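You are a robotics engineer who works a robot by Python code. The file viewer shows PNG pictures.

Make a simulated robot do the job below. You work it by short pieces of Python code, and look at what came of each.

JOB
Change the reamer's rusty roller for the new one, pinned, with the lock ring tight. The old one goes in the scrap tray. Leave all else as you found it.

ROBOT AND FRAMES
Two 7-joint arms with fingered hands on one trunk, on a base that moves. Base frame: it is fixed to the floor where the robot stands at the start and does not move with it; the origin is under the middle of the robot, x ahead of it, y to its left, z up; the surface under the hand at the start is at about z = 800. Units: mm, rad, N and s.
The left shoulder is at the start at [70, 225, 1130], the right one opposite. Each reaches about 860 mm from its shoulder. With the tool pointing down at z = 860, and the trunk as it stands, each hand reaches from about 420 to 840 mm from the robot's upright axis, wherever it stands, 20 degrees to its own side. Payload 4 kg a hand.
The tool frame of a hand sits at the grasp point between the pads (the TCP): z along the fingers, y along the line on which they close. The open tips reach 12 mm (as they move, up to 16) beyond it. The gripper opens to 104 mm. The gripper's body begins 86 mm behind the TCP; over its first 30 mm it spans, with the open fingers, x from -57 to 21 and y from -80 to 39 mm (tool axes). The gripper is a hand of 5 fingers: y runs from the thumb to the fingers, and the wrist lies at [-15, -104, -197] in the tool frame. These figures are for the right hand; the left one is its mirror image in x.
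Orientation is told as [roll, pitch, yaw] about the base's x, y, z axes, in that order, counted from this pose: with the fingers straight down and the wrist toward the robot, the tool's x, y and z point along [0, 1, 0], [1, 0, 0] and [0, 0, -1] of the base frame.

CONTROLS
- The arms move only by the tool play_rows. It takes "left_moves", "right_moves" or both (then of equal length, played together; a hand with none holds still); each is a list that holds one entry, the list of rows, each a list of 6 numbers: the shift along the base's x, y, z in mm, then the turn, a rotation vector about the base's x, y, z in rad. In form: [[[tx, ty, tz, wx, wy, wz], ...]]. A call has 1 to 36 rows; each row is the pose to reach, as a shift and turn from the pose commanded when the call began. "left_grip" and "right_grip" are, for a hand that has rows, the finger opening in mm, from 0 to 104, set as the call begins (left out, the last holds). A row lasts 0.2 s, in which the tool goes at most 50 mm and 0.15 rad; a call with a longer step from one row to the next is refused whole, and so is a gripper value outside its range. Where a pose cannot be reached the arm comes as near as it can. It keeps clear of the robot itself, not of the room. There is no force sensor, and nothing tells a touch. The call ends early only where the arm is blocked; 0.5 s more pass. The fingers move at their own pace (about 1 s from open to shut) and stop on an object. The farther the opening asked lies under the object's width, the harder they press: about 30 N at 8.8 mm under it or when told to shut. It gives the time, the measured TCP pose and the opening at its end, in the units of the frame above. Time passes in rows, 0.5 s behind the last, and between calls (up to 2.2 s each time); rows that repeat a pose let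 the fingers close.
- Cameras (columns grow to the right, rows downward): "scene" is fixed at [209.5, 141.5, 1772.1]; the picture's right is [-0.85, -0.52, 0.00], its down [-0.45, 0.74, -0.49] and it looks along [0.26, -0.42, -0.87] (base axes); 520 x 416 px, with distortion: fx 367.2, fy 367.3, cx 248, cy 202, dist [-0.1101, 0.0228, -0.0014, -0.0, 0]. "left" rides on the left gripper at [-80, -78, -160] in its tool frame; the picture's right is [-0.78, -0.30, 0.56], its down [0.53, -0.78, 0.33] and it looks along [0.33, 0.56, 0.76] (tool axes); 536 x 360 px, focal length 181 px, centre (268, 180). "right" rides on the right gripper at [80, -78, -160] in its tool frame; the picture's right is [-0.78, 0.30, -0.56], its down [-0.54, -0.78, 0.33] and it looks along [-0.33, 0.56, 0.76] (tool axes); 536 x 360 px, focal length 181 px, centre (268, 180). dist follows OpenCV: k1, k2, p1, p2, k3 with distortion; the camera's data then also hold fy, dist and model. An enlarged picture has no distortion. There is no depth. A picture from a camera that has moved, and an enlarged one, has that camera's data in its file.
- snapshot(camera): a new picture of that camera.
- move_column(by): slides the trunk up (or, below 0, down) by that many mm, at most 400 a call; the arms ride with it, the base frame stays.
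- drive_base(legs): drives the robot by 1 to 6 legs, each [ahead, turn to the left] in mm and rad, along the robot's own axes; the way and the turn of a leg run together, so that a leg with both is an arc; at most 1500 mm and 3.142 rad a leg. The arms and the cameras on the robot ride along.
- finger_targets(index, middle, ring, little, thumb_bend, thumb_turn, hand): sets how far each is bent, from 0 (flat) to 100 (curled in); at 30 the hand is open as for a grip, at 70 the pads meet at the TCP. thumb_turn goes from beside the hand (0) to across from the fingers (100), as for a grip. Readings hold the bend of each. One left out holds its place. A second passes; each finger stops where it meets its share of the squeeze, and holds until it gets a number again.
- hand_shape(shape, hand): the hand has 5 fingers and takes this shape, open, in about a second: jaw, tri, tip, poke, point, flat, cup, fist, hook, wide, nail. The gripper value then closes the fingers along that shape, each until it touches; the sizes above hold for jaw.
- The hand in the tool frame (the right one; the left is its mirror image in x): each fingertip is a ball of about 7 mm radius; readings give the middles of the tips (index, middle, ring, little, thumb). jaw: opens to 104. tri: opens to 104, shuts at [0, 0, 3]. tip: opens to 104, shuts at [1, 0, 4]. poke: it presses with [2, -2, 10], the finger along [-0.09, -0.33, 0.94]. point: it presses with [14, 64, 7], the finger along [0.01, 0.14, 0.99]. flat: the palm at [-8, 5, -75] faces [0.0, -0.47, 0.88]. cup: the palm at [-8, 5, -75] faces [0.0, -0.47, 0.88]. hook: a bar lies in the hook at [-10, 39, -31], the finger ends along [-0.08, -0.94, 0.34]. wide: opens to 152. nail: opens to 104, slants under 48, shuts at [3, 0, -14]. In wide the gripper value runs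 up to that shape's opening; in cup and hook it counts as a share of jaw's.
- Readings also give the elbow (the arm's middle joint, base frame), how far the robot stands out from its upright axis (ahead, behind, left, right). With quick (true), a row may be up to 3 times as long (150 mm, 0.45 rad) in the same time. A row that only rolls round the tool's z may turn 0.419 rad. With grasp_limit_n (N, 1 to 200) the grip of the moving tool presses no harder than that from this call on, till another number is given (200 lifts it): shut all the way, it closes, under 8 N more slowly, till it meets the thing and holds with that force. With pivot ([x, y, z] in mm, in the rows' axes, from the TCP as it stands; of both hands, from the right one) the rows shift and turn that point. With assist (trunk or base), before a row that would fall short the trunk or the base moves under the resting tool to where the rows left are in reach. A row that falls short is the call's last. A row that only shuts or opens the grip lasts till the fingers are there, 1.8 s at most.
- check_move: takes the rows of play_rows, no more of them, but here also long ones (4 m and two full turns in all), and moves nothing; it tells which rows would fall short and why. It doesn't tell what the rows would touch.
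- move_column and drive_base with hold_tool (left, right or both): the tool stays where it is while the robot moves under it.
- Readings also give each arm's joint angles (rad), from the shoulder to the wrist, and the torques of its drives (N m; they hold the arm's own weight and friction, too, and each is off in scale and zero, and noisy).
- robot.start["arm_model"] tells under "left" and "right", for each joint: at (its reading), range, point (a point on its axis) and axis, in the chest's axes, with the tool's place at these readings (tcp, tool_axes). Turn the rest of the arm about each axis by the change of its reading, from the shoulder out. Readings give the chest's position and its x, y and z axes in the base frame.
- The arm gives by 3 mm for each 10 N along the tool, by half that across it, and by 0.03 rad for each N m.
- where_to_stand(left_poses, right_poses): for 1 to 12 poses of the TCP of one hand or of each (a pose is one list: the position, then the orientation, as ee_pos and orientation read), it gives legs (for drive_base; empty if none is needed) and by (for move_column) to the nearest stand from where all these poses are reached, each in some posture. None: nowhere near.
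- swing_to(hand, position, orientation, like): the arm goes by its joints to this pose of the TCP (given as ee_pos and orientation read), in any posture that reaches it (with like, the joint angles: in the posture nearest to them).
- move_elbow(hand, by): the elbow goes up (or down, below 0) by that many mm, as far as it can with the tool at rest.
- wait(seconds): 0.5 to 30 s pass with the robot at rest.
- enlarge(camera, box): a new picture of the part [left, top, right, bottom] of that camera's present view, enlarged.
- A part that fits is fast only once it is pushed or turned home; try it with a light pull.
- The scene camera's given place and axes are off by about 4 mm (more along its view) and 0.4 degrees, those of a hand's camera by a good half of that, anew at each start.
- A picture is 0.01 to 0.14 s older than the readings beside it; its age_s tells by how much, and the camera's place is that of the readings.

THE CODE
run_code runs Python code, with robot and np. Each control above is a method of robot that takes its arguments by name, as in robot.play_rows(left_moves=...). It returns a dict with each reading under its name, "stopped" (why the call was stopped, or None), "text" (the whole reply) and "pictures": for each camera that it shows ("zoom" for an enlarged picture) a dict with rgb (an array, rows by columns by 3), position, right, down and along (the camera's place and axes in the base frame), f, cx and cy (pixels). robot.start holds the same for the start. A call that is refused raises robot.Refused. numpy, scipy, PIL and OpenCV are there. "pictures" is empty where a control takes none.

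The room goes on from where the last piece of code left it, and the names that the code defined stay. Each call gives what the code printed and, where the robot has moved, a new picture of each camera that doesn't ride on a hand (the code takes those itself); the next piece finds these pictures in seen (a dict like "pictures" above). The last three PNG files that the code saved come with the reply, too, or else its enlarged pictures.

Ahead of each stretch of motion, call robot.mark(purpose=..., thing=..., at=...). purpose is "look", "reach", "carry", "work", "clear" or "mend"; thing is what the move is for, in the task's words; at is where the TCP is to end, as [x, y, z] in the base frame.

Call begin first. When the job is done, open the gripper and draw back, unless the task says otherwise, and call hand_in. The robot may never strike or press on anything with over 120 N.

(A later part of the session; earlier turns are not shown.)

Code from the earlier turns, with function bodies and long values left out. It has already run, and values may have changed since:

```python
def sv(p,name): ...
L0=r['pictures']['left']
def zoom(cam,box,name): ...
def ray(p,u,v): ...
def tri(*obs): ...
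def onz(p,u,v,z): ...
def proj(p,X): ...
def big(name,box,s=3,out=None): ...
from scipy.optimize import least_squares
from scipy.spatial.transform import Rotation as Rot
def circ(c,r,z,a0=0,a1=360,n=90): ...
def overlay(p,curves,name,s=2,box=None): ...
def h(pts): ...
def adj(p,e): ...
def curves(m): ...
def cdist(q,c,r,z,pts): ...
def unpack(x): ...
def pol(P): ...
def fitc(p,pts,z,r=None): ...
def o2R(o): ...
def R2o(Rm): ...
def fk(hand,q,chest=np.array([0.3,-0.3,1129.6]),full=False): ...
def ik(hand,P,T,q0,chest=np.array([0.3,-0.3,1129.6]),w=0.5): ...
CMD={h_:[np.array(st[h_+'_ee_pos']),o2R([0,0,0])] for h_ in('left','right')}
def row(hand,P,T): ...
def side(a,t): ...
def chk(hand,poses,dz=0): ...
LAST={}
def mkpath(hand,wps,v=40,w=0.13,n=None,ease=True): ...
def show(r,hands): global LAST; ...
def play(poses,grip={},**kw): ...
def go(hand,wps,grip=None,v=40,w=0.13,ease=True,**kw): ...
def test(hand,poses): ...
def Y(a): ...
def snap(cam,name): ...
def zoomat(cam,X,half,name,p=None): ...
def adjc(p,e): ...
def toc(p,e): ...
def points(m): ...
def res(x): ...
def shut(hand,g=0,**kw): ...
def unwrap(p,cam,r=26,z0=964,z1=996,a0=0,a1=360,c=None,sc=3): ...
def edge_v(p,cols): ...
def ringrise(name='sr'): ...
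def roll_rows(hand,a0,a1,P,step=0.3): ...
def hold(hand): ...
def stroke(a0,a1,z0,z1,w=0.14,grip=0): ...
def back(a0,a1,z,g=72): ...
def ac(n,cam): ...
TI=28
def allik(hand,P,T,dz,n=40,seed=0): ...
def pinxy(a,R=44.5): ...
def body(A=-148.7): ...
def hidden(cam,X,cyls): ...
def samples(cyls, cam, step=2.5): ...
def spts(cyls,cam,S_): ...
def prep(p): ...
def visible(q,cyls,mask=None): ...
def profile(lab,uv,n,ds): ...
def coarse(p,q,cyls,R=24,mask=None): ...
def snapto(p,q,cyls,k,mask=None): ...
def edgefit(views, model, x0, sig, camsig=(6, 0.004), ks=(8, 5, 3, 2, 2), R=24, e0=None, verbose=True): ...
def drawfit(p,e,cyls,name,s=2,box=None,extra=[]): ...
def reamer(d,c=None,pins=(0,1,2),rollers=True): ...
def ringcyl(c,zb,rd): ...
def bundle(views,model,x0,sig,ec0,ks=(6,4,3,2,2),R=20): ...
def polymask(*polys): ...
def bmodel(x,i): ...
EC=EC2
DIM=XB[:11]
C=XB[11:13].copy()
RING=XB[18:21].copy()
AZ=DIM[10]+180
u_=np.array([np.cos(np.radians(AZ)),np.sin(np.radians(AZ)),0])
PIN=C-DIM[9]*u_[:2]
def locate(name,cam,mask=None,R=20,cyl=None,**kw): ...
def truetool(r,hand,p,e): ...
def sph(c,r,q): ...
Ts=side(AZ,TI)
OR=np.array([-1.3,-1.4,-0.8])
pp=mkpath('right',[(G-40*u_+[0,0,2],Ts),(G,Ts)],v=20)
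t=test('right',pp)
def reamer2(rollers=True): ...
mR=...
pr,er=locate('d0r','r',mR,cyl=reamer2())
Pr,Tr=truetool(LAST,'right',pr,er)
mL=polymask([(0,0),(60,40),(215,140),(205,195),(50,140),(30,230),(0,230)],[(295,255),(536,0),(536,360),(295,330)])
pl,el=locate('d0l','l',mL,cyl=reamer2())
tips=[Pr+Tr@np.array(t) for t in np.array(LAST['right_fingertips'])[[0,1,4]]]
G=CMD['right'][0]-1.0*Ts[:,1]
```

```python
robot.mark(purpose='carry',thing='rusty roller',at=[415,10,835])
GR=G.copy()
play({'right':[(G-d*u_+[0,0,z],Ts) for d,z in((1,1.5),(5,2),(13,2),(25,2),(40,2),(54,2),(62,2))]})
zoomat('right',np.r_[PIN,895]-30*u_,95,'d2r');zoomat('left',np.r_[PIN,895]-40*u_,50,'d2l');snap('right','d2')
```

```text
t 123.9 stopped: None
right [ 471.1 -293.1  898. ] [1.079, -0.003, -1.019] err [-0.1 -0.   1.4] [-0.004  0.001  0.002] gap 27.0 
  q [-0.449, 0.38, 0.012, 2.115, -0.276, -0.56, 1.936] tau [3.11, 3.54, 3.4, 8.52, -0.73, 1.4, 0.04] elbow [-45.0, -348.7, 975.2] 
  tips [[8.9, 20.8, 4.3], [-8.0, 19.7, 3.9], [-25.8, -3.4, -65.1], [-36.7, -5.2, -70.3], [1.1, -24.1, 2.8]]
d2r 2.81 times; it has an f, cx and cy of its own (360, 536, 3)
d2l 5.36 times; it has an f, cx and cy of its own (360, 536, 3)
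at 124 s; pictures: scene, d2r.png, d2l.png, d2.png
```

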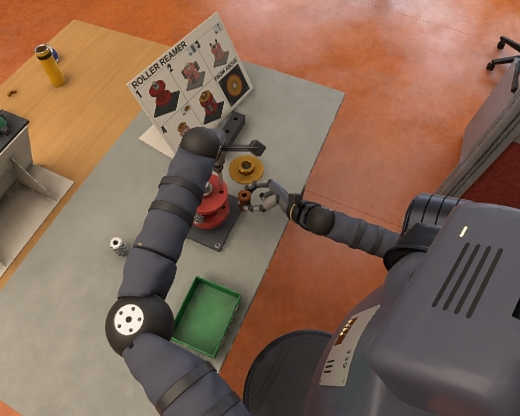

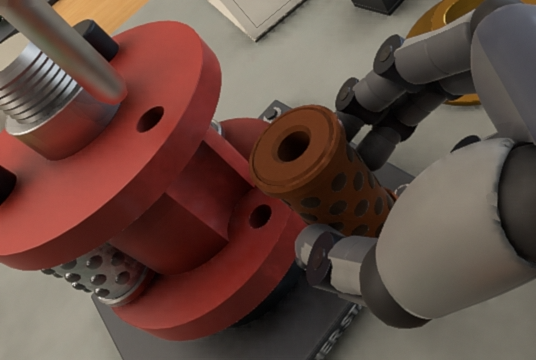

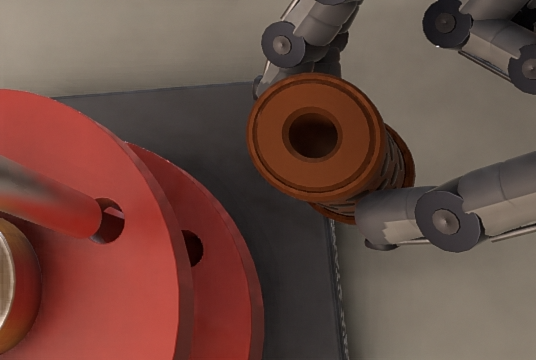

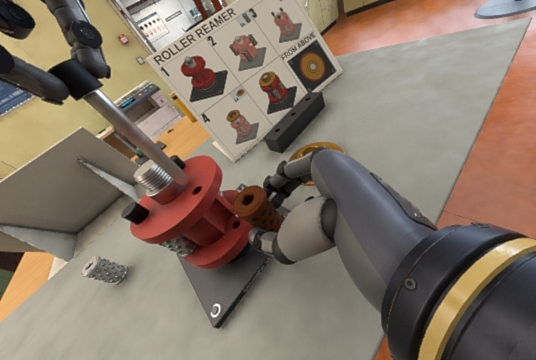

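```python
def rollercyl(x,y,zb,tx=0,ty=0,H=62,r=17.5,rim=4.0):
    def part(rr,z0,z1,fl):
        m=(z0+z1)/2-H/2;return (x+tx*m,y+ty*m,rr,zb+z0,zb+z1,fl,tx,ty)
    return [part(r,H-rim,H-1,'bs'),part(r-.3,H-1.2,H-1,'t'),part(r,0.7,rim,'b'),part(r-1.8,rim,H-rim,''),part(7.4,H-.2,H,'tx')]
mR=polymask([(290,260),(300,220),(385,215),(410,175),(345,160),(330,90),(380,0),(536,0),(536,360),(300,360)],[(0,0),(60,0),(130,80),(110,105),(0,40)])
pr,er=locate('d2r','r',mR,cyl=reamer2(False)+[(*(PIN-62*u_[:2]),19,863,926,'')]);Pr,Tr=truetool(LAST,'right',pr,er);print(er.round(4),Pr.round(1),(Pr-CMD['right'][0]).round(1))
mL=polymask([(0,150),(110,195),(105,245),(0,215)],[(350,195),(536,150),(536,260),(360,255)])
pl,el=locate('d2l','l',mL,cyl=reamer2(False));print(el.round(4))
print('top',tri((adj(pr,er),294,146),(adj(pl,el),316,135)))
x,_=edgefit([(adj(pr,er),mR),(adj(pl,el),mL)],lambda x,i:rollercyl(*x),[*(PIN-62*u_[:2]),864,0,0,62,17.5,4],[3,3,3,.05,.05,2,1,1],camsig=(.2,.0005),R=0);print(x.round(3))
drawfit(pr,er,rollercyl(*x),'o1');drawfit(pl,el,rollercyl(*x),'o2')
St=ac('s_tray','s');L0c=adjc(L0,EC['l'])
print('tray',tri((St,232,59),(L0c,413,299)),tri((St,121,283),(L0c,340,345)))
print([onz(St,u,v,835) for u,v in[(232,59),(395,124),(298,366),(121,283)]])
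Vn=[(ac('r_roller','r'),None),(ac('l_roller','l'),None),(ac('s_new','s'),None)]
xn,en=edgefit(Vn,lambda x,i:rollercyl(x[0],x[1],800.3,0,0,*x[2:]),[720,-10,62,17.5,4],[5,5,3,1,1],camsig=(1.2,.002),R=12);print(xn.round(2),en.round(3))
drawfit(Vn[0][0],en[0],rollercyl(xn[0],xn[1],800.3,0,0,*xn[2:]),'o3')
```

```text
n 364 med res 0.12 sd x [1.] sd cam [0.24 0.57 0.28]
[ 1.1892 -0.2257  2.065   0.0009 -0.0007 -0.0009] [ 472.4 -293.3  900.1] [ 1.2 -0.2  3.5]
n 178 med res 0.23 sd x [1.] sd cam [0.67 0.7  0.8 ]
[-0.07   -1.0164 -0.7103  0.0011  0.0013  0.002 ]
top (array([ 473.7, -289.5,  927.5]), [0.2, 0.2])
n 143 med res 0.49 sd x [0.35 0.25 1.63 0.01 0.01 1.62 0.07 0.4 ] sd cam [0.2  0.17 0.2 ]
[ 473.962 -290.012  864.926    0.031   -0.022   61.92    17.174    2.189]
tray (array([484.2, -54. , 834.6]), [2.1, 2.1]) (array([452.8, 110.6, 849.2]), [0.5, 0.5])
[array([483. , -55.7, 835. ]), array([355.9, -76.8, 835. ]), array([326.3,  91.7, 835. ]), array([456.9, 110.5, 835. ])]
n 324 med res 0.43 sd x [1.13 1.05 0.25 0.05 0.19] sd cam [1.03 1.03 1.02]
[719.05  -9.41  62.23  16.23   2.12] [[-0.414 -0.302 -0.28  -0.001  0.001  0.   ]
 [ 0.343 -0.034 -0.533 -0.    -0.    -0.   ]
 [ 0.127  0.302 -0.045  0.001 -0.     0.   ]]
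at 124 s; pictures: o1.png, o2.png, o3.png
```

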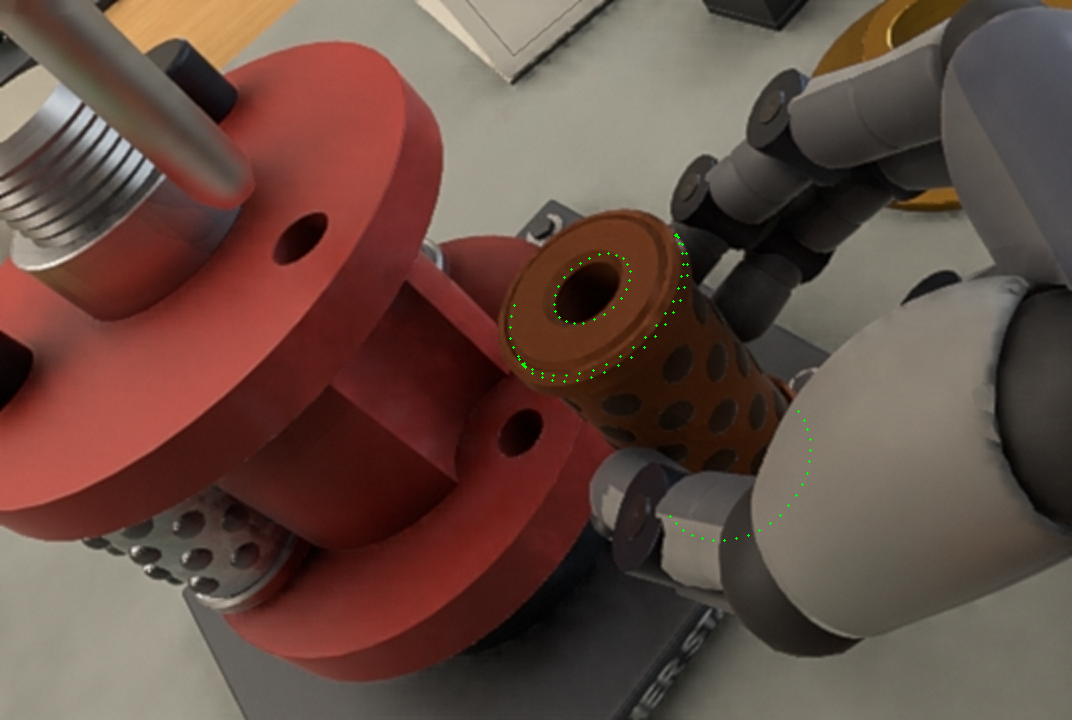

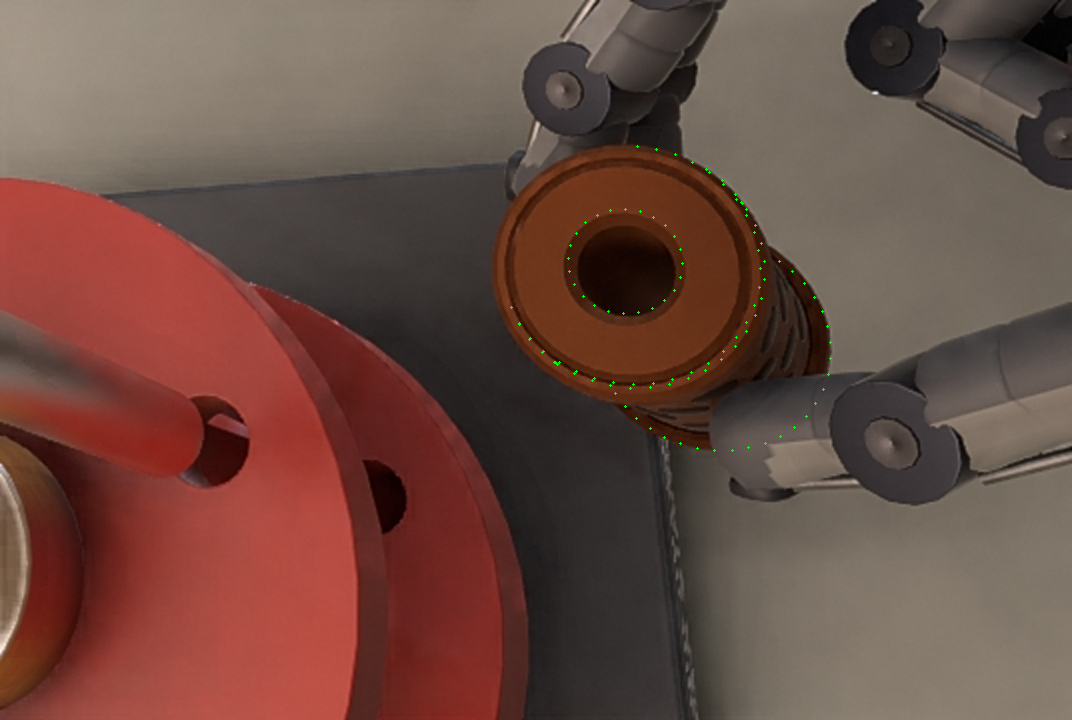

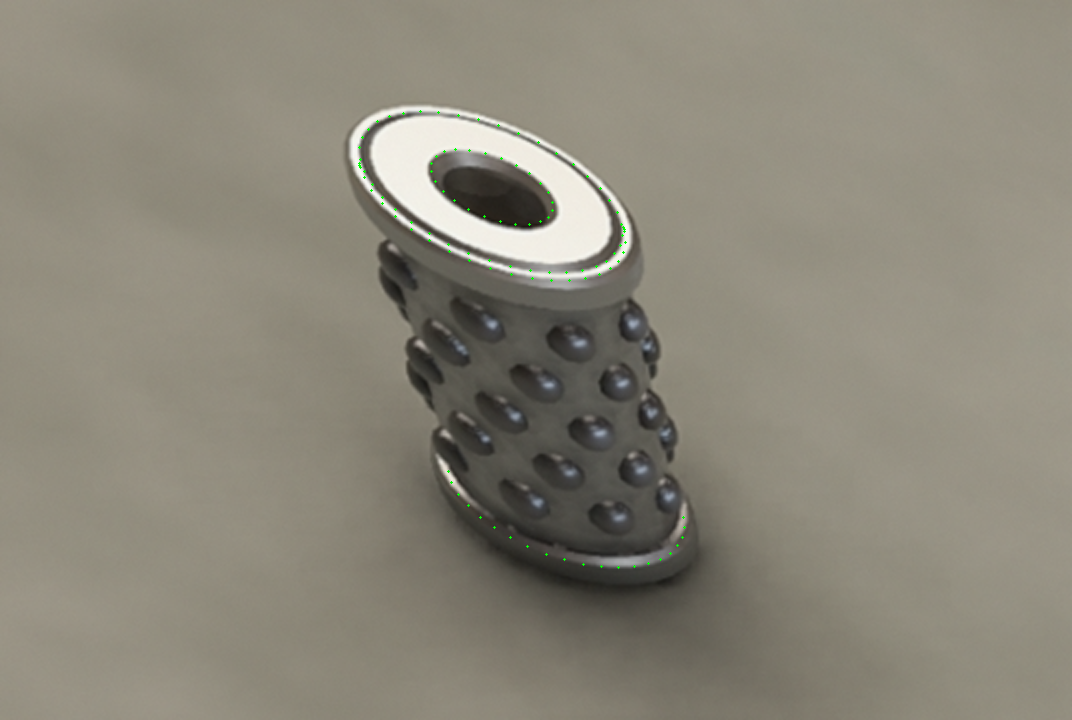

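```python
HS=np.array([[9,27,3,8],[-9,27,3,8],[0,-27,3,9],[9,46,-10,9],[-9,46,-10,9],[9,56,-35,10],[-9,56,-35,10],[12,35,-85,13],[-8,35,-85,13],[-28,33,-85,13],[-46,28,-88,12],[-28,28,-45,10],[-45,22,-55,10],[-27,5,-45,10],[-40,3,-52,10],[0,-48,-15,11],[0,-57,-45,14],[0,-52,-85,25],[-15,-10,-110,42],[-15,-45,-140,42],[-15,-70,-155,46],[-15,-104,-197,56],[80,-78,-160,26]],float)
def cyld(X,c,r,z0,z1):
    dr=np.linalg.norm(X[:,:2]-c,axis=1)-r;dz=np.maximum(z0-X[:,2],X[:,2]-z1);return np.where((dr<0)&(dz<0),np.maximum(dr,dz),np.hypot(np.maximum(dr,0),np.maximum(dz,0)))
TR=np.array([[483,-56],[356,-77],[326,92],[457,110.]]);RIM=np.vstack([np.linspace([*TR[i],836],[*TR[(i+1)%4],836],30) for i in range(4)])
NEW=np.array([719.05,-9.4])
def clear(poses,held=True,new=True,leftP=None):
    out={}
    hs=HS
    if held:hs=np.vstack([HS]+[[*(Ts.T@[0,0,z]+[0,0,3]),18] for z in(-20,0,16)])
    lp=CMD['left'];LH=HS*[-1,1,1,1];LX=lp[0]+LH[:,:3]@lp[1].T
    for k,(P,T) in enumerate(poses):
        X=P+hs[:,:3]@T.T;r=hs[:,3]
        d={'reamer':cyld(X,C,61,800,960)-r,'stud':cyld(X,C,21,800,982)-r,'plate':cyld(X,C,118,700,816)-r,'pin':cyld(X,lp[0][:2],10,lp[0][2]-110,lp[0][2])-r,'table':X[:,2]-800-r,'rim':np.linalg.norm(X[:,None]-RIM[None],axis=2).min(1)-r-3,'left':(np.linalg.norm(X[:,None]-LX[None],axis=2)-LH[:,3]).min(1)-r,'ring':cyld(X,RING[:2],56,790,828)-r}
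        if new:d['new']=cyld(X,NEW,18,790,863)-r
        for n,v in d.items():
            if n not in out or v.min()<out[n][0]:out[n]=(round(float(v.min())),k,int(v.argmin()))
    return out
wp=[([432,-235,915],side(50,42)),([415,-110,915],side(88,72)),([410,-5,885],side(122,103)),([410,0,850],side(125,108))]
pp=mkpath('right',wp,v=40,w=.135)+[(np.array([410,0,z]),side(125,108)) for z in(838,830,827)]
print(len(pp),test('right',pp),clear(pp))
```

```text
21 every row is in reach {'reamer': (29, 5, 5), 'stud': (69, 5, 5), 'plate': (45, 0, 23), 'pin': (45, 4, 5), 'table': (3, 20, 23), 'rim': (8, 20, 15), 'left': (79, 9, 18), 'ring': (97, 0, 4), 'new': (239, 13, 6)}
at 124 s; pictures: scene
```

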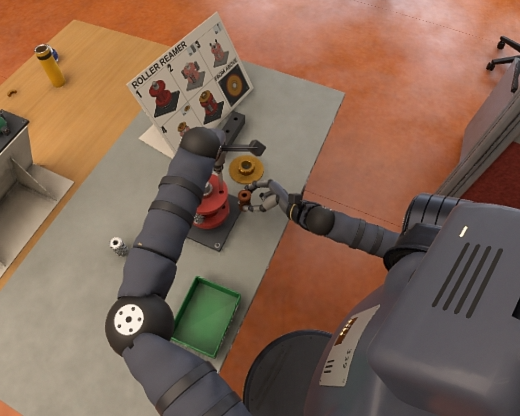

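```python
TT_=side(152,108);PT=np.array([406,15.,0])
wp=[([432,-235,915],side(50,42)),([415,-110,915],side(95,74)),([407,5,890],side(146,104)),(PT+[0,0,855],TT_)]
pp=mkpath('right',wp,v=40,w=.14)+[(PT+[0,0,z],TT_) for z in(842,834,830)]
t=test('right',pp);cl=clear(pp);print(len(pp),t,cl)
if t.startswith('every') and cl['rim'][0]>12 and cl['reamer'][0]>20:
    robot.mark(purpose='carry',thing='rusty roller',at=[406,15,830])
    play({'right':pp})
    snap('right','e0');zoom('scene',[150,260,260,370],'e0s')
```

```text
22 every row is in reach {'reamer': (29, 5, 5), 'stud': (69, 5, 5), 'plate': (45, 0, 23), 'pin': (45, 4, 5), 'table': (6, 21, 23), 'rim': (19, 21, 15), 'left': (75, 8, 18), 'ring': (98, 0, 4), 'new': (244, 12, 6)}
t 128.5 stopped: None
right [407.   16.2 830.9] [-0.311, 0.001, 1.081] err [1.  1.2 0.9] [ 0.001  0.003 -0.001] gap 26.8 
  q [0.588, 0.466, -1.332, 1.995, 0.213, -1.122, 0.272] tau [10.12, -1.73, 5.09, 5.72, -0.81, 0.46, -0.02] elbow [241.6, -357.1, 1012.2] 
  tips [[8.9, 20.8, 4.3], [-8.2, 20.2, 3.1], [-25.8, -3.4, -65.1], [-36.7, -5.2, -70.3], [1.7, -23.9, 3.3]]
e0s 3.61 times; it has an f, cx and cy of its own (417, 520, 3)
at 129 s; pictures: scene, e0.png, e0s.png
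```

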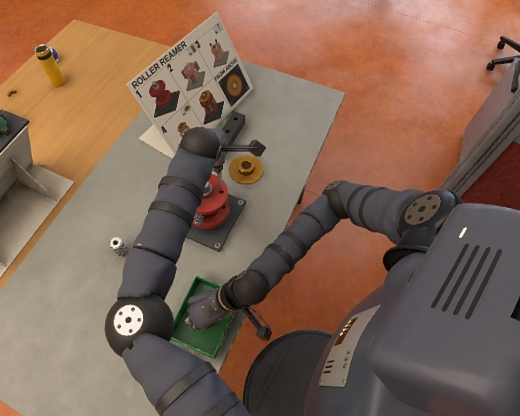

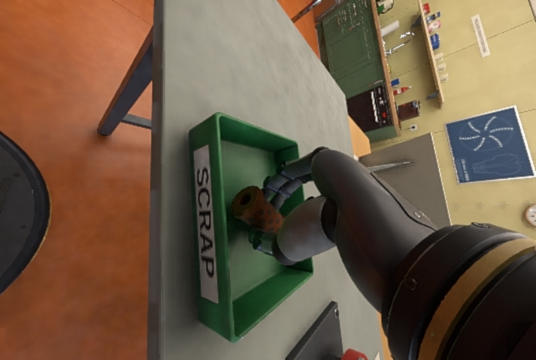

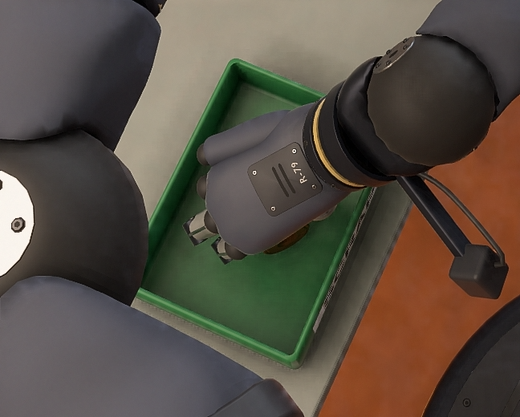

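```python
AN=48;Tn=side(AN,TI);un=np.array([np.cos(np.radians(AN)),np.sin(np.radians(AN)),0])
GN=np.r_[NEW,800.3+33]-3*Tn[:,2]+OR
wp=[(PT+[0,0,875],TT_),([470,0,905],side(125,90)),([600,-45,890],side(72,48)),(GN-55*un+[0,0,12],Tn)]
pp=hold('right')+mkpath('right',wp,v=42,w=.14)
t=test('right',pp);cl=clear(pp,held=False);print(len(pp),t,cl)
if t.startswith('every') and min(v[0] for v in cl.values())>10:
    robot.mark(purpose='clear',thing='rusty roller',at=[406,15,875])
    shut('right',58);snap('right','e1')
    robot.mark(purpose='reach',thing='new roller',at=[*map(float,GN.round(1))])
    play({'right':pp[1:]})
    zoomat('right',[*NEW,832],55,'f0r');zoomat('scene',[*NEW-20,832],43,'f0s');zoom('scene',[150,260,260,370],'e2s')
```

```text
20 every row is in reach {'reamer': (6, 16, 18), 'stud': (46, 16, 18), 'plate': (19, 19, 10), 'pin': (65, 15, 21), 'table': (16, 0, 0), 'rim': (19, 0, 15), 'left': (31, 14, 21), 'ring': (224, 19, 18), 'new': (33, 19, 0)}
at 129 s; pictures: scene
```

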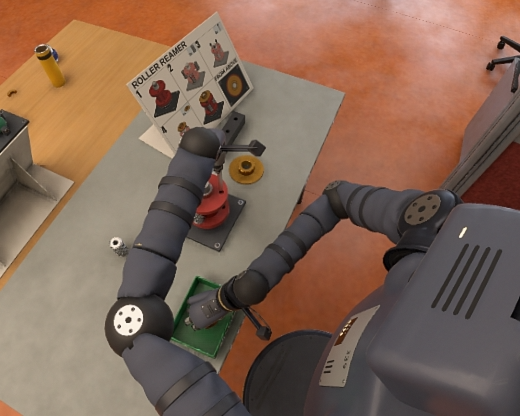

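```python
AN=30;Tn=side(AN,TI);un=np.array([np.cos(np.radians(AN)),np.sin(np.radians(AN)),0])
GN=np.r_[NEW,800.3+33]-3*Tn[:,2]+OR
wp=[(PT+[0,0,875],TT_),([465,20,905],side(112,88)),([580,5,892],side(55,48)),(GN-55*un+[0,0,12],Tn)]
pp=hold('right')+mkpath('right',wp,v=42,w=.14)
t=test('right',pp+[(GN,Tn)]);cl=clear(pp,held=False);print(len(pp),t,cl,clear([(GN,Tn)],held=False,new=False))
if t.startswith('every') and min(v[0] for v in cl.values())>10 and cl['reamer'][0]>30:
    robot.mark(purpose='clear',thing='rusty roller',at=[406,15,875])
    shut('right',58);snap('right','e1')
    robot.mark(purpose='reach',thing='new roller',at=[*map(float,GN.round(1))])
    play({'right':pp[1:]})
    zoomat('right',[*NEW,832],55,'f0r');zoomat('scene',[*NEW-20,832],43,'f0s');zoom('scene',[150,260,260,370],'e2s')
```

```text
22 every row is in reach {'reamer': (50, 21, 18), 'stud': (90, 21, 18), 'plate': (20, 21, 10), 'pin': (137, 19, 18), 'table': (16, 0, 0), 'rim': (19, 0, 15), 'left': (118, 8, 21), 'ring': (259, 21, 10), 'new': (33, 21, 0)} {'reamer': (85, 0, 18), 'stud': (125, 0, 18), 'plate': (42, 0, 10), 'pin': (183, 0, 19), 'table': (10, 0, 12), 'rim': (24, 0, 21), 'left': (196, 0, 21), 'ring': (292, 0, 18)}
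t 130.2 stopped: None
right [407.6  14.6 830.3] [-0.31, 0.001, 1.079] err [ 1.6 -0.4  0.3] [ 0.001  0.004 -0.003] gap 58.1 
  q [0.588, 0.466, -1.332, 1.991, 0.213, -1.121, 0.274] tau [9.78, -1.3, 4.65, 5.27, -0.58, 0.5, -0.07] elbow [241.7, -352.8, 1006.1] 
  tips [[7.9, 35.9, 4.4], [-9.2, 36.6, 3.6], [-25.1, -6.9, -56.6], [-36.5, -8.2, -63.1], [0.2, -37.7, 3.1]]
t 135.0 stopped: None
right [666.9 -39.2 846.6] [1.083, 0.001, -1.045] err [-0.9  0.4  0.7] [ 0.001 -0.     0.002] gap 58.1 
  q [0.368, 0.005, -0.658, 1.237, -0.86, -0.846, 2.525] tau [12.23, -4.57, 1.55, 6.52, -0.95, 0.19, -0.12] elbow [202.7, -213.9, 959.8] 
  tips [[7.9, 35.9, 4.4], [-9.2, 36.6, 3.6], [-24.6, -7.0, -56.5], [-37.4, -8.2, -61.7], [0.2, -37.7, 3.1]]
f0r 4.87 times; it has an f, cx and cy of its own (360, 536, 3)
f0s 5.78 times; it has an f, cx and cy of its own (417, 520, 3)
e2s 3.61 times; it has an f, cx and cy of its own (417, 520, 3)
at 135 s; pictures: scene, f0r.png, f0s.png, e2s.png
```

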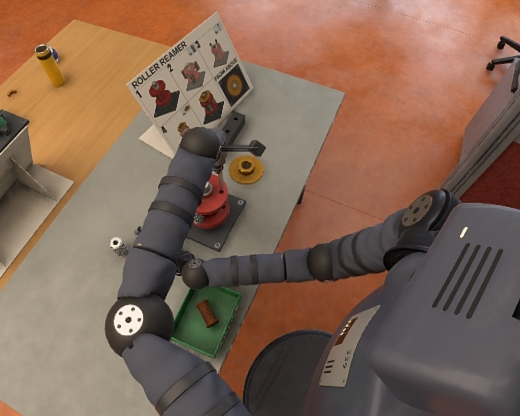

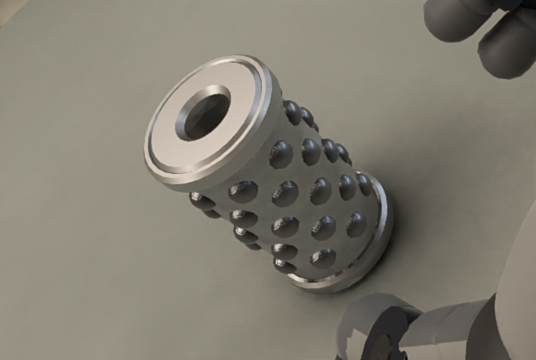

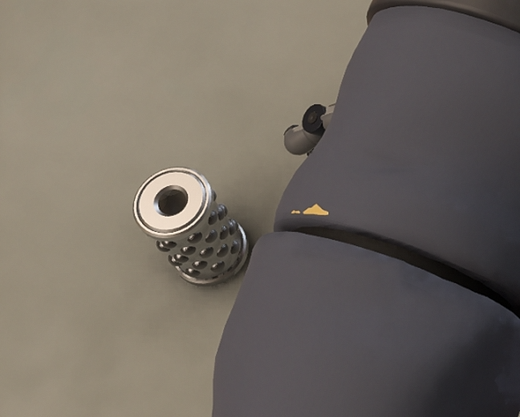

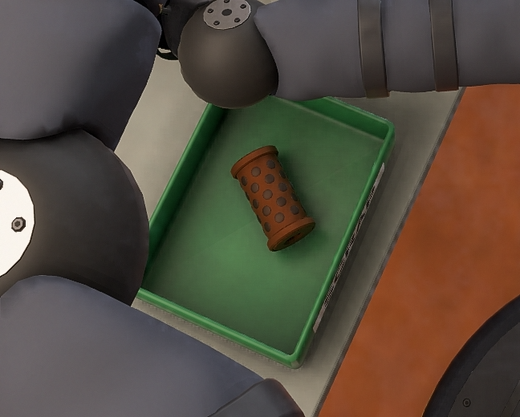

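```python
def rollercyl(x,y,zb,tx=0,ty=0,H=62.3,r=17.7,rim=6.0,rb=7.5,rfc=14.2):
    def part(rr,z0,z1,fl):
        m=(z0+z1)/2-H/2;return (x+tx*m,y+ty*m,rr,zb+z0,zb+z1,fl,tx,ty)
    return [part(r,H-rim,H-1.3,'tbs'),part(r,0.8,rim-1,'bs'),part(r-1.8,rim,H-rim,''),part(rb,H-.2,H,'tx'),part(rfc,H-.2,H,'tx')]
Vn=[(ac('f0r','r'),None),(ac('f0s','s'),None),(ac('s_new','s'),None),(ac('r_roller','r'),None),(ac('l_roller','l'),None)]
xn,en=edgefit(Vn,lambda x,i:rollercyl(x[0],x[1],800.3,0,0,*x[2:]),[719,-9.4,62.3,17.7,6,7.5,14.2],[3,3,1,.3,1,.3,.3],camsig=(1.2,.002),R=14,ks=(4,3,2,2));print(xn.round(2),en.round(3))
drawfit(Vn[0][0],en[0],rollercyl(xn[0],xn[1],800.3,0,0,*xn[2:]),'o1',3,[120,30,420,320]);drawfit(Vn[1][0],en[1],rollercyl(xn[0],xn[1],800.3,0,0,*xn[2:]),'o2',4,[110,140,290,310])
Pr,Tr=truetool(LAST,'right',Vn[0][0],en[0]);print(Pr-CMD['right'][0])
```

```text
n 733 med res 0.33 sd x [0.82 0.74 0.23 0.05 0.18 0.05 0.05] sd cam [0.81 0.77 0.57]
[718.92 -10.08  62.14  17.02   6.74   7.83  14.63] [[ 0.274  1.148 -0.173 -0.    -0.     0.001]
 [-0.029  0.208  0.071  0.001 -0.001  0.   ]
 [-0.061  0.197  0.003  0.001 -0.     0.   ]
 [-0.781 -0.932  0.084 -0.001  0.001 -0.   ]
 [ 0.612 -0.514 -1.189 -0.     0.    -0.   ]]
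[-0.58404764  1.60456689  0.57282086]
at 135 s; pictures: o1.png, o2.png
```

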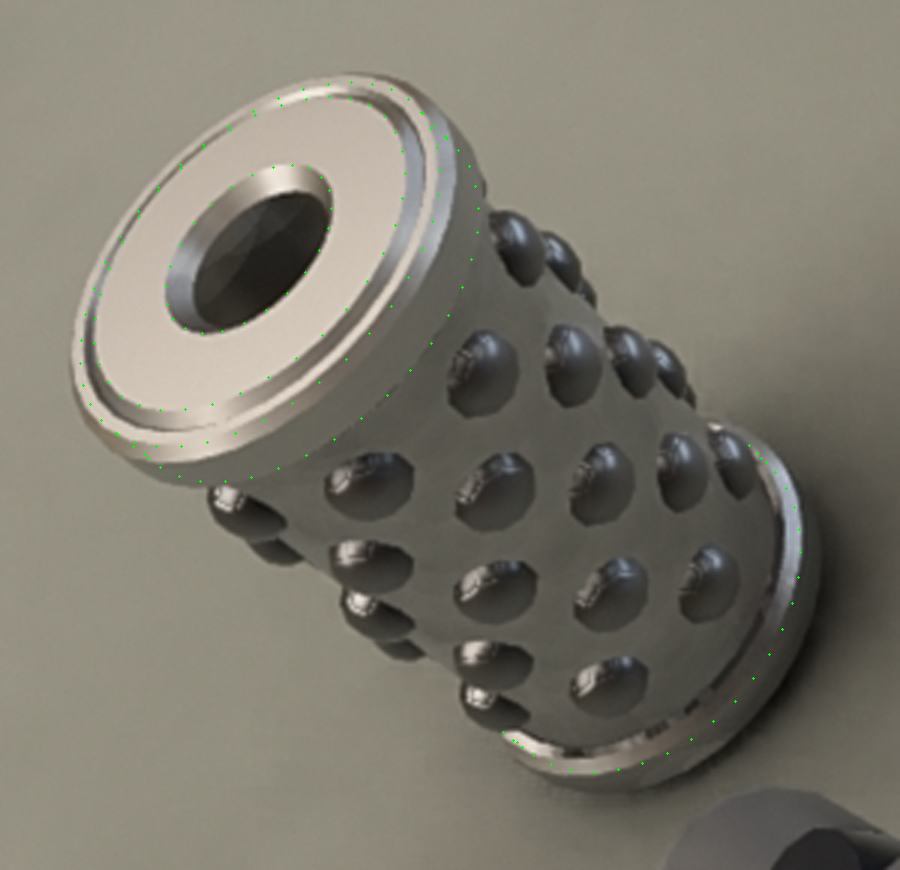

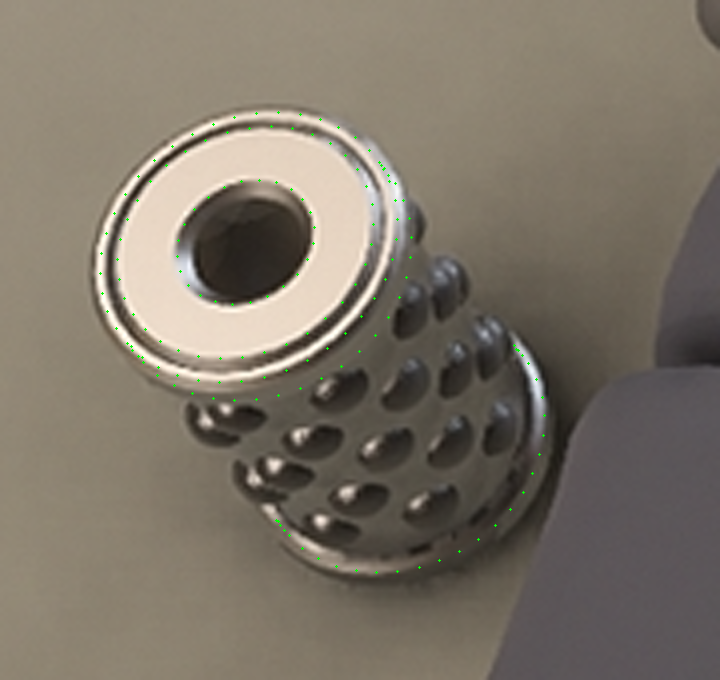

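```python
def hb(pts,s,o):return [((u+.5)/s-.5+o[0],(v+.5)/s-.5+o[1]) for u,v in pts]
pa,pb,pc=ac('f0r','r'),ac('f0s','s'),ac('r_roller','r')
O=[(0,'rimtop',hb([(72,360),(85,285),(130,215),(200,145),(280,93),(350,73),(410,88)],3,(120,30))),
(0,'bore',hb([(166,295),(205,215),(285,165),(332,205),(290,285),(210,333)],3,(120,30))),
(0,'face',hb([(215,404),(290,370),(350,312),(400,225),(405,150),(95,330),(300,100)],3,(120,30))),
(0,'rimlow',hb([(200,487),(280,468),(360,418),(430,340),(475,255)],3,(120,30))),
(0,'bot',hb([(560,782),(630,789),(700,762),(770,697),(812,620),(822,550)],3,(120,30))),
(1,'rimtop',hb([(93,272),(115,195),(180,132),(265,107),(340,122)],4,(110,140))),
(1,'bore',hb([(175,255),(250,181),(314,232),(240,304)],4,(110,140))),
(1,'bot',hb([(320,567),(380,579),(450,565),(515,520),(550,450)],4,(110,140))),
(2,'rimtop',hb([(346,150),(400,105),(500,122),(590,175),(636,225)],2,(0,0))),
(2,'bore',hb([(429,168),(465,151),(557,210),(520,228)],2,(0,0))),
(2,'bot',hb([(480,535),(560,575),(630,585),(685,567)],2,(0,0)))]
def rres(x):
    cx,cy,H,Rr_,rb,rf_,rl=x[:7];e=x[7:].reshape(3,6);o=[]
    cv={'rimtop':(Rr_-.2,800.3+H-1.8),'bore':(rb,800.3+H),'face':(rf_,800.3+H),'rimlow':(Rr_,800.3+H-rl),'bot':(Rr_-.2,800.3+1.8)}
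    for i,k,pts in O:o+=list(np.array(cdist(adj([pa,pb,pc][i],e[i]),(cx,cy),*cv[k],pts))/.6)
    return np.r_[o,(e/np.array([[1.3]*3+[.002]*3,[1]*3+[.001]*3,[1.3]*3+[.002]*3])).ravel()]
s=least_squares(rres,np.r_[719,-10,63,18,7.8,14.6,6,np.zeros(18)],loss='soft_l1',x_scale=np.r_[np.ones(7),[1,1,1,.002,.002,.002]*3]);print(s.x[:7].round(2),s.x[7:].reshape(3,6).round(3),s.fun.round(1))
NEW=s.x[:2].copy();RDIM=s.x[2:7].copy();Pr,Tr=truetool(LAST,'right',pa,s.x[7:13]);print(Pr-CMD['right'][0])
```

```text
[716.79 -11.22  64.56  18.05   7.71  14.63   5.34] [[ 0.581  0.209  0.903  0.001  0.001  0.   ]
 [-0.193 -0.395  0.266 -0.     0.    -0.   ]
 [-0.214  0.438 -1.021 -0.     0.     0.001]] [ 1.1  3.7  1.2 -0.4  0.5  1.3 -1.1  0.4 -1.6  0.2 -0.1 -2.1  0.4 -0.5  2.   1.4  1.1 -0.2 -1.  -1.2 -0.3 -0.1  0.2 -0.5  0.7 -1.2 -0.2  0.3 -0.2  0.2 -0.1 -0.3  0.4  0.4 -0.4 -0.9  0.6 -0.8  1.
  1.2 -0.9 -1.5 -0.9  0.2 -0.1 -1.   3.7  1.5 -2.3  0.4  0.1 -0.6 -0.  -0.3  0.4  0.6  0.6 -0.3  0.4  0.2  0.7  0.3  0.5  0.  -0.2 -0.4  0.3 -0.1  0.2 -0.2 -0.2  0.3 -0.8 -0.2  0.2  0.3]
[-0.49989719  0.73733185  1.45024977]
at 135 s; pictures: none, as the robot has not moved
```

```python
GN=np.r_[NEW,833.3]-3*Tn[:,2]+[0.3,-0.7,-0.8]
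robot.mark(purpose='reach',thing='new roller',at=[*map(float,GN.round(1))])
go('right',[(GN-22*un+[0,0,2],Tn),(GN,Tn)],v=18)
zoomat('right',[*NEW,835],62,'f1r');zoomat('scene',[*NEW-10,832],43,'f1s')
def rollercyl(x,y,zb,tx=0,ty=0,bottom=True):
    H,r,rb,rfc,rim=RDIM
    def part(rr,z0,z1,fl):
        m=(z0+z1)/2-H/2;return (x+tx*m,y+ty*m,rr,zb+z0,zb+z1,fl,tx,ty)
    return [part(r-.1,H-rim,H-1.8,'tbs'),part(r-.2,1.8,rim,'b' if bottom else ''),part(r-2.2,rim,H-rim,''),part(rb,H-.2,H,'tx'),part(rfc,H-.2,H,'tx')]
mR=polymask([(215,360),(215,290),(330,270),(380,190),(536,100),(536,360)])
pr,er=locate('f1r','r',mR,cyl=rollercyl(*NEW,800.3),camsig=(2,.002),ks=(4,3,2,2));Pr,Tr=truetool(LAST,'right',pr,er);print(er.round(4),Pr.round(1),(Pr-CMD['right'][0]).round(1))
tips=[Pr+Tr@np.array(t) for t in np.array(LAST['right_fingertips'])[[0,1,4]]];print([(side(AN,0).T@(t-[*NEW,833.3])).round(1) for t in tips])
drawfit(pr,er,rollercyl(*NEW,800.3),'o1',extra=[sph(t,7,pr) for t in tips])
```

```text
t 136.5 stopped: None
right [713.9 -14.6 833. ] [1.082, 0.0, -1.049] err [-0.9 -1.4 -0.9] [-0.     0.    -0.002] gap 58.1 
  q [0.607, -0.038, -0.874, 0.888, -0.806, -0.846, 2.784] tau [14.18, -4.55, 2.14, 6.14, -0.88, -0.04, -0.19] elbow [267.8, -193.8, 996.5] 
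  tips [[7.9, 35.9, 4.4], [-9.2, 36.6, 3.6], [-24.6, -7.0, -56.5], [-37.4, -8.2, -61.7], [0.2, -37.7, 3.1]]
f1r 4.32 times; it has an f, cx and cy of its own (360, 536, 3)
f1s 5.76 times; it has an f, cx and cy of its own (417, 520, 3)
n 124 med res 0.27 sd x [1.] sd cam [0.35 0.34 0.44]
[ 1.3353 -0.8813  0.4195 -0.     -0.0007 -0.0001] [715.3 -15.5 833.5] [ 0.5 -2.3 -0.4]
[array([ 5.1, 38.9,  4.1]), array([-9.6, 39.6, -4.6]), array([ -1.1, -34.7,  -0.5])]
at 136 s; pictures: scene, f1r.png, f1s.png, o1.png
```

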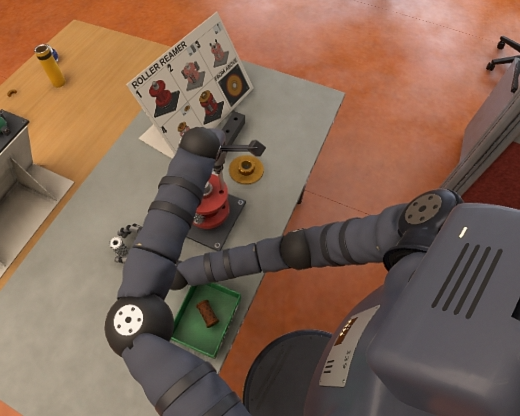

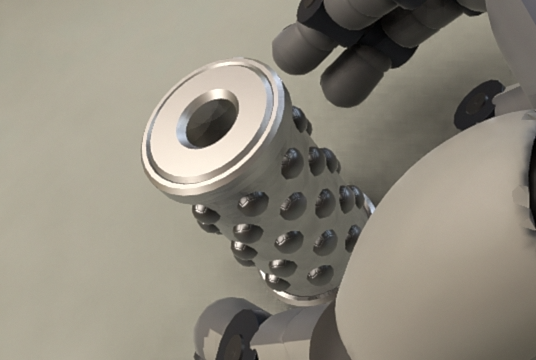

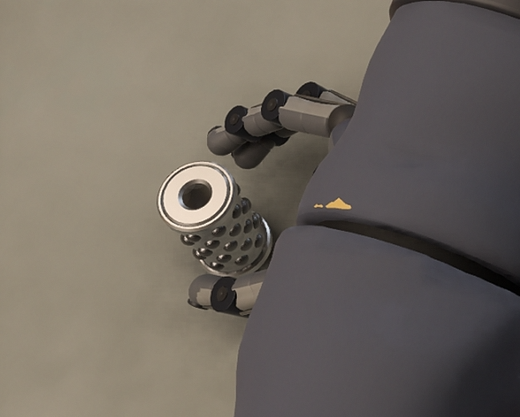

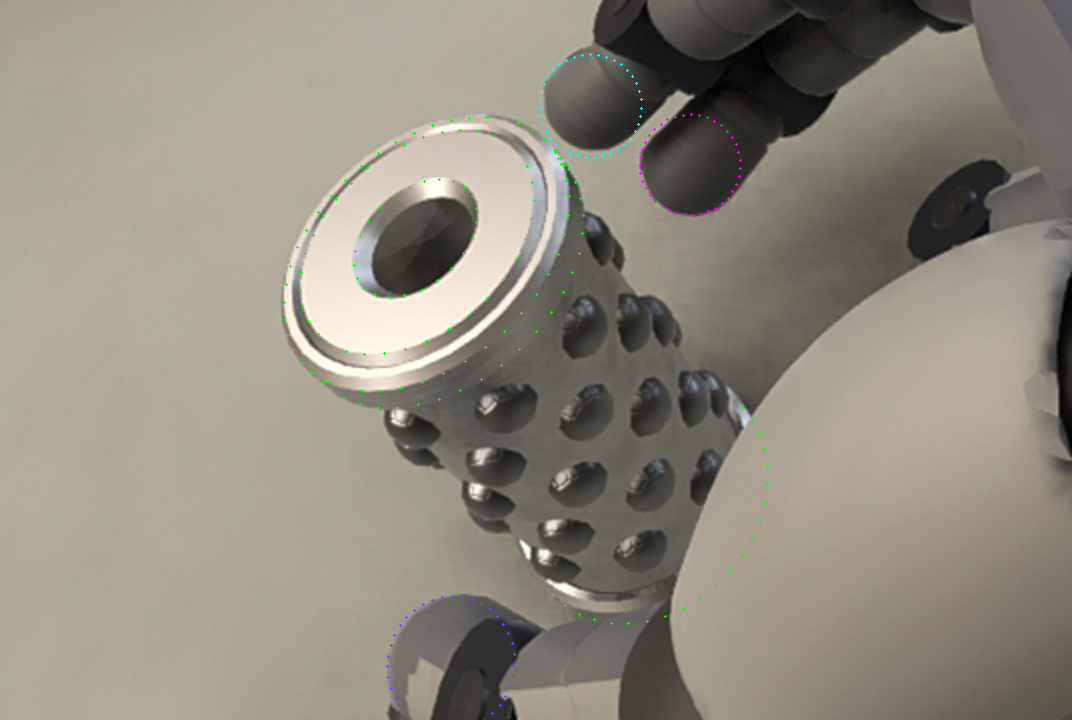

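```python
GN=CMD['right'][0]-2.0*Tn[:,1]+[0,0,1.3]
play({'right':[(GN,Tn)]*8},{'right':0},grasp_limit_n=15)
zoomat('right',[*NEW,835],62,'f2r');zoomat('scene',[*NEW-10,832],43,'f2s')
```

```text
t 138.5 stopped: None
right [713.2 -13.6 833.9] [1.08, 0.002, -1.049] err [-0.6 -2.1 -1.3] [ 0.001  0.003 -0.002] gap 27.8 
  q [0.618, -0.031, -0.906, 0.892, -0.782, -0.86, 2.794] tau [14.97, -5.08, 1.96, 6.56, -1.01, 0.07, -0.14] elbow [271.1, -196.9, 998.4] 
  tips [[9.3, 19.3, 4.1], [-8.1, 21.0, 1.8], [-24.3, -7.0, -60.9], [-35.9, -6.6, -66.2], [-0.1, -23.5, 3.1]]
f2r 4.32 times; it has an f, cx and cy of its own (360, 536, 3)
f2s 5.76 times; it has an f, cx and cy of its own (417, 520, 3)
at 138 s; pictures: scene, f2r.png, f2s.png
```

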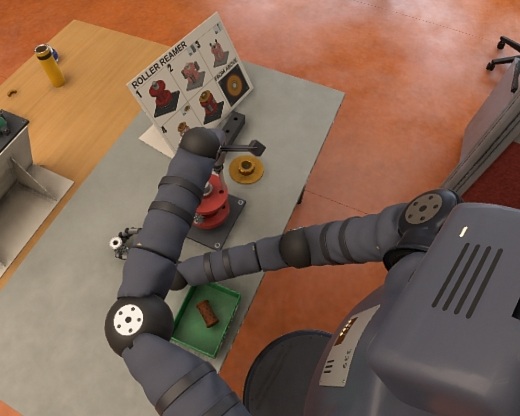

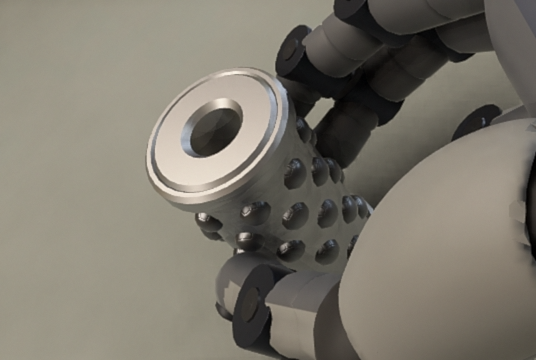

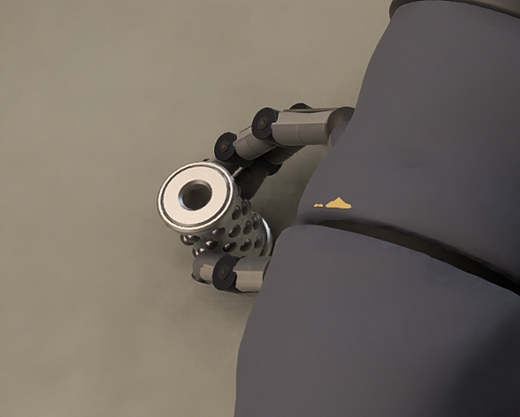

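```python
GI=GR.copy();GI[2]=894.8
wp=[(GN+[-5,0,35],Tn),([610,-15,905],Tn),([480,-90,915],Tn),([438,-200,910],Ts),(GI-88*u_+[0,8,3],Ts),(GI-48*u_,Ts)]
pp=mkpath('right',wp,v=36)
t=test('right',pp);cl=clear(pp,new=False);print(len(pp),t,cl)
if t.startswith('every') and cl['reamer'][0]>8 and cl['rim'][0]>15 and cl['pin'][0]>15 and cl['left'][0]>25:
    robot.mark(purpose='carry',thing='new roller',at=[*map(float,GI.round(1))])
    play({'right':pp})
    zoomat('right',np.r_[PIN,897]-25*u_,85,'h0r');zoomat('left',np.r_[PIN,895]-25*u_,48,'h0l');zoomat('scene',np.r_[PIN,895]-15*u_,43,'h0s')
```

```text
17 every row is in reach {'reamer': (15, 16, 23), 'stud': (55, 16, 23), 'plate': (39, 16, 23), 'pin': (44, 16, 25), 'table': (15, 0, 23), 'rim': (41, 7, 23), 'left': (122, 10, 5), 'ring': (84, 16, 4)}
t 142.5 stopped: None
right [ 482.3 -287.2  894.2] [1.084, 0.005, -1.025] err [-0.8 -1.4 -0.6] [ 0.005  0.001 -0.004] gap 26.3 
  q [-0.295, 0.824, -0.384, 2.084, -0.593, -0.792, 2.655] tau [4.78, 7.4, 5.27, 7.45, -1.39, 0.15, 0.05] elbow [22.6, -460.0, 1032.7] 
  tips [[9.3, 19.3, 4.1], [-9.6, 20.4, 4.1], [-24.7, -3.6, -65.8], [-37.1, -5.2, -70.1], [-0.1, -23.5, 3.1]]
h0r 3.15 times; it has an f, cx and cy of its own (360, 536, 3)
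h0l 5.54 times; it has an f, cx and cy of its own (360, 536, 3)
h0s 6.02 times; it has an f, cx and cy of its own (417, 520, 3)
at 143 s; pictures: scene, h0r.png, h0l.png, h0s.png
```

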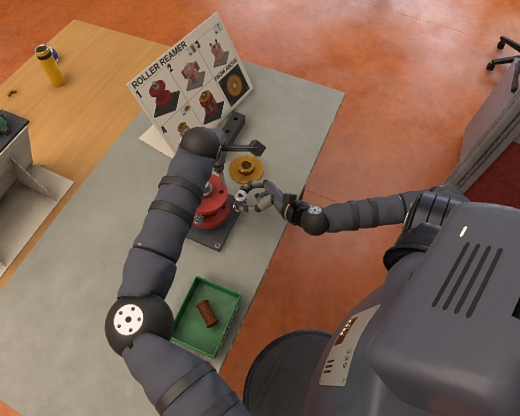

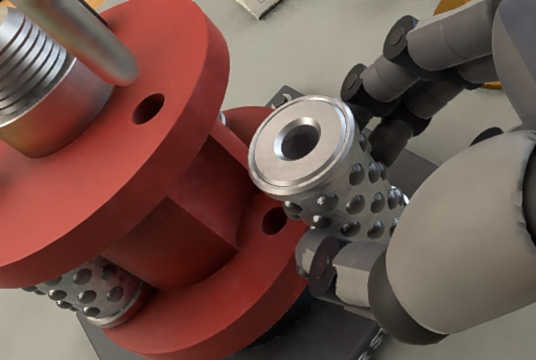

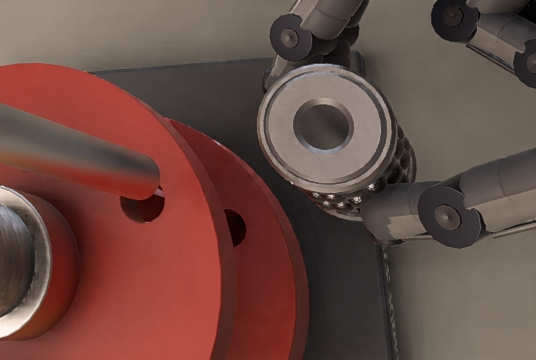

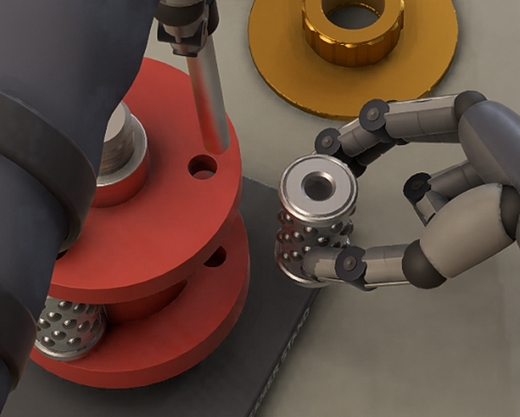

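```python
def fitroller(names_,masks,x0,show_=True):
    V=[];occ=[(x0[0],x0[1],20,x0[2],x0[2]+66,'')]
    for (n,cam),m in zip(names_,masks):
        p,e=locate(n,cam,m,cyl=reamer2(False)+occ,R=12 if cam!='s' else 2,camsig=(3,.003) if cam!='s' else (1,.001),verbose=False);print(n,e.round(3));V.append((adj(p,e),m))
    oc=[(*k[:5],'') for k in reamer2(False)[:2]]
    # coarse start from the bore
    best=None
    for dx in np.arange(-4,4.1,1):
      for dy in np.arange(-4,4.1,1):
        for dz in np.arange(-3,3.1,1):
            cy=rollercyl(x0[0]+dx,x0[1]+dy,x0[2]+dz,x0[3],x0[4])+oc;sc=0
            for q,m in V:
                S_,uv,n=visible(q,cy,m)
                if len(uv):sc+=np.minimum(profile(prep(q),uv,n,np.array([-1.,0,1])).max(1),8).sum()
            if best is None or sc>best[0]:best=(sc,dx,dy,dz)
    x1=np.array(x0,float);x1[:3]+=best[1:]
    x,e=edgefit(V,lambda x,i:rollercyl(*x)+oc,x1,[3,3,3,.04,.04],camsig=(.15,.0003),R=0,ks=(4,3,2,2))
    v_=np.array([u_[1],-u_[0]]);d=x[:2]-PIN
    print('roller',x.round(3),'out',(-d@u_[:2]).round(2),'right',(d@v_).round(2),'bottom over flange',(x[2]-DIM[3]).round(2),'top under',(DIM[2]-x[2]-RDIM[0]).round(2),'tilt in,right',(x[3:]@u_[:2]).round(3),(x[3:]@v_).round(3))
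    for j,(q,m) in enumerate(V):drawfit(q,e[j],rollercyl(*x)+reamer2(False),'o%d'%j)
    return x,V
mR=polymask([(293,260),(300,225),(385,235),(415,190),(375,165),(340,90),(380,0),(536,0),(536,360),(300,360)],[(0,0),(80,0),(145,70),(115,95),(0,20)])
mL=polymask([(0,95),(165,160),(165,205),(0,170)],[(358,190),(536,140),(536,260),(360,255)])
mS=polymask([(0,0),(150,0),(115,140),(50,280),(0,400)],[(150,0),(220,0),(235,160),(200,160)],[(300,245),(520,180),(520,300),(300,285)])
xr,V=fitroller([('h0r','r'),('h0l','l'),('h0s','s')],[mR,mL,mS],[*(PIN-48*u_[:2]),862,0,0])
```

```text
h0r [ 1.102  1.94   1.586 -0.001 -0.001  0.001]
h0l [-0.64  -0.635  0.19   0.     0.     0.002]
h0s [-0.132  0.042  0.288  0.    -0.    -0.   ]
n 376 med res 0.28 sd x [0.28 0.17 0.28 0.01 0.  ] sd cam [0.14 0.12 0.14]
roller [ 485.504 -284.809  860.314   -0.041   -0.011] out 49.95 right -0.04 bottom over flange -0.71 top under 2.68 tilt in,right -0.041 -0.012
at 143 s; pictures: o0.png, o1.png, o2.png
```

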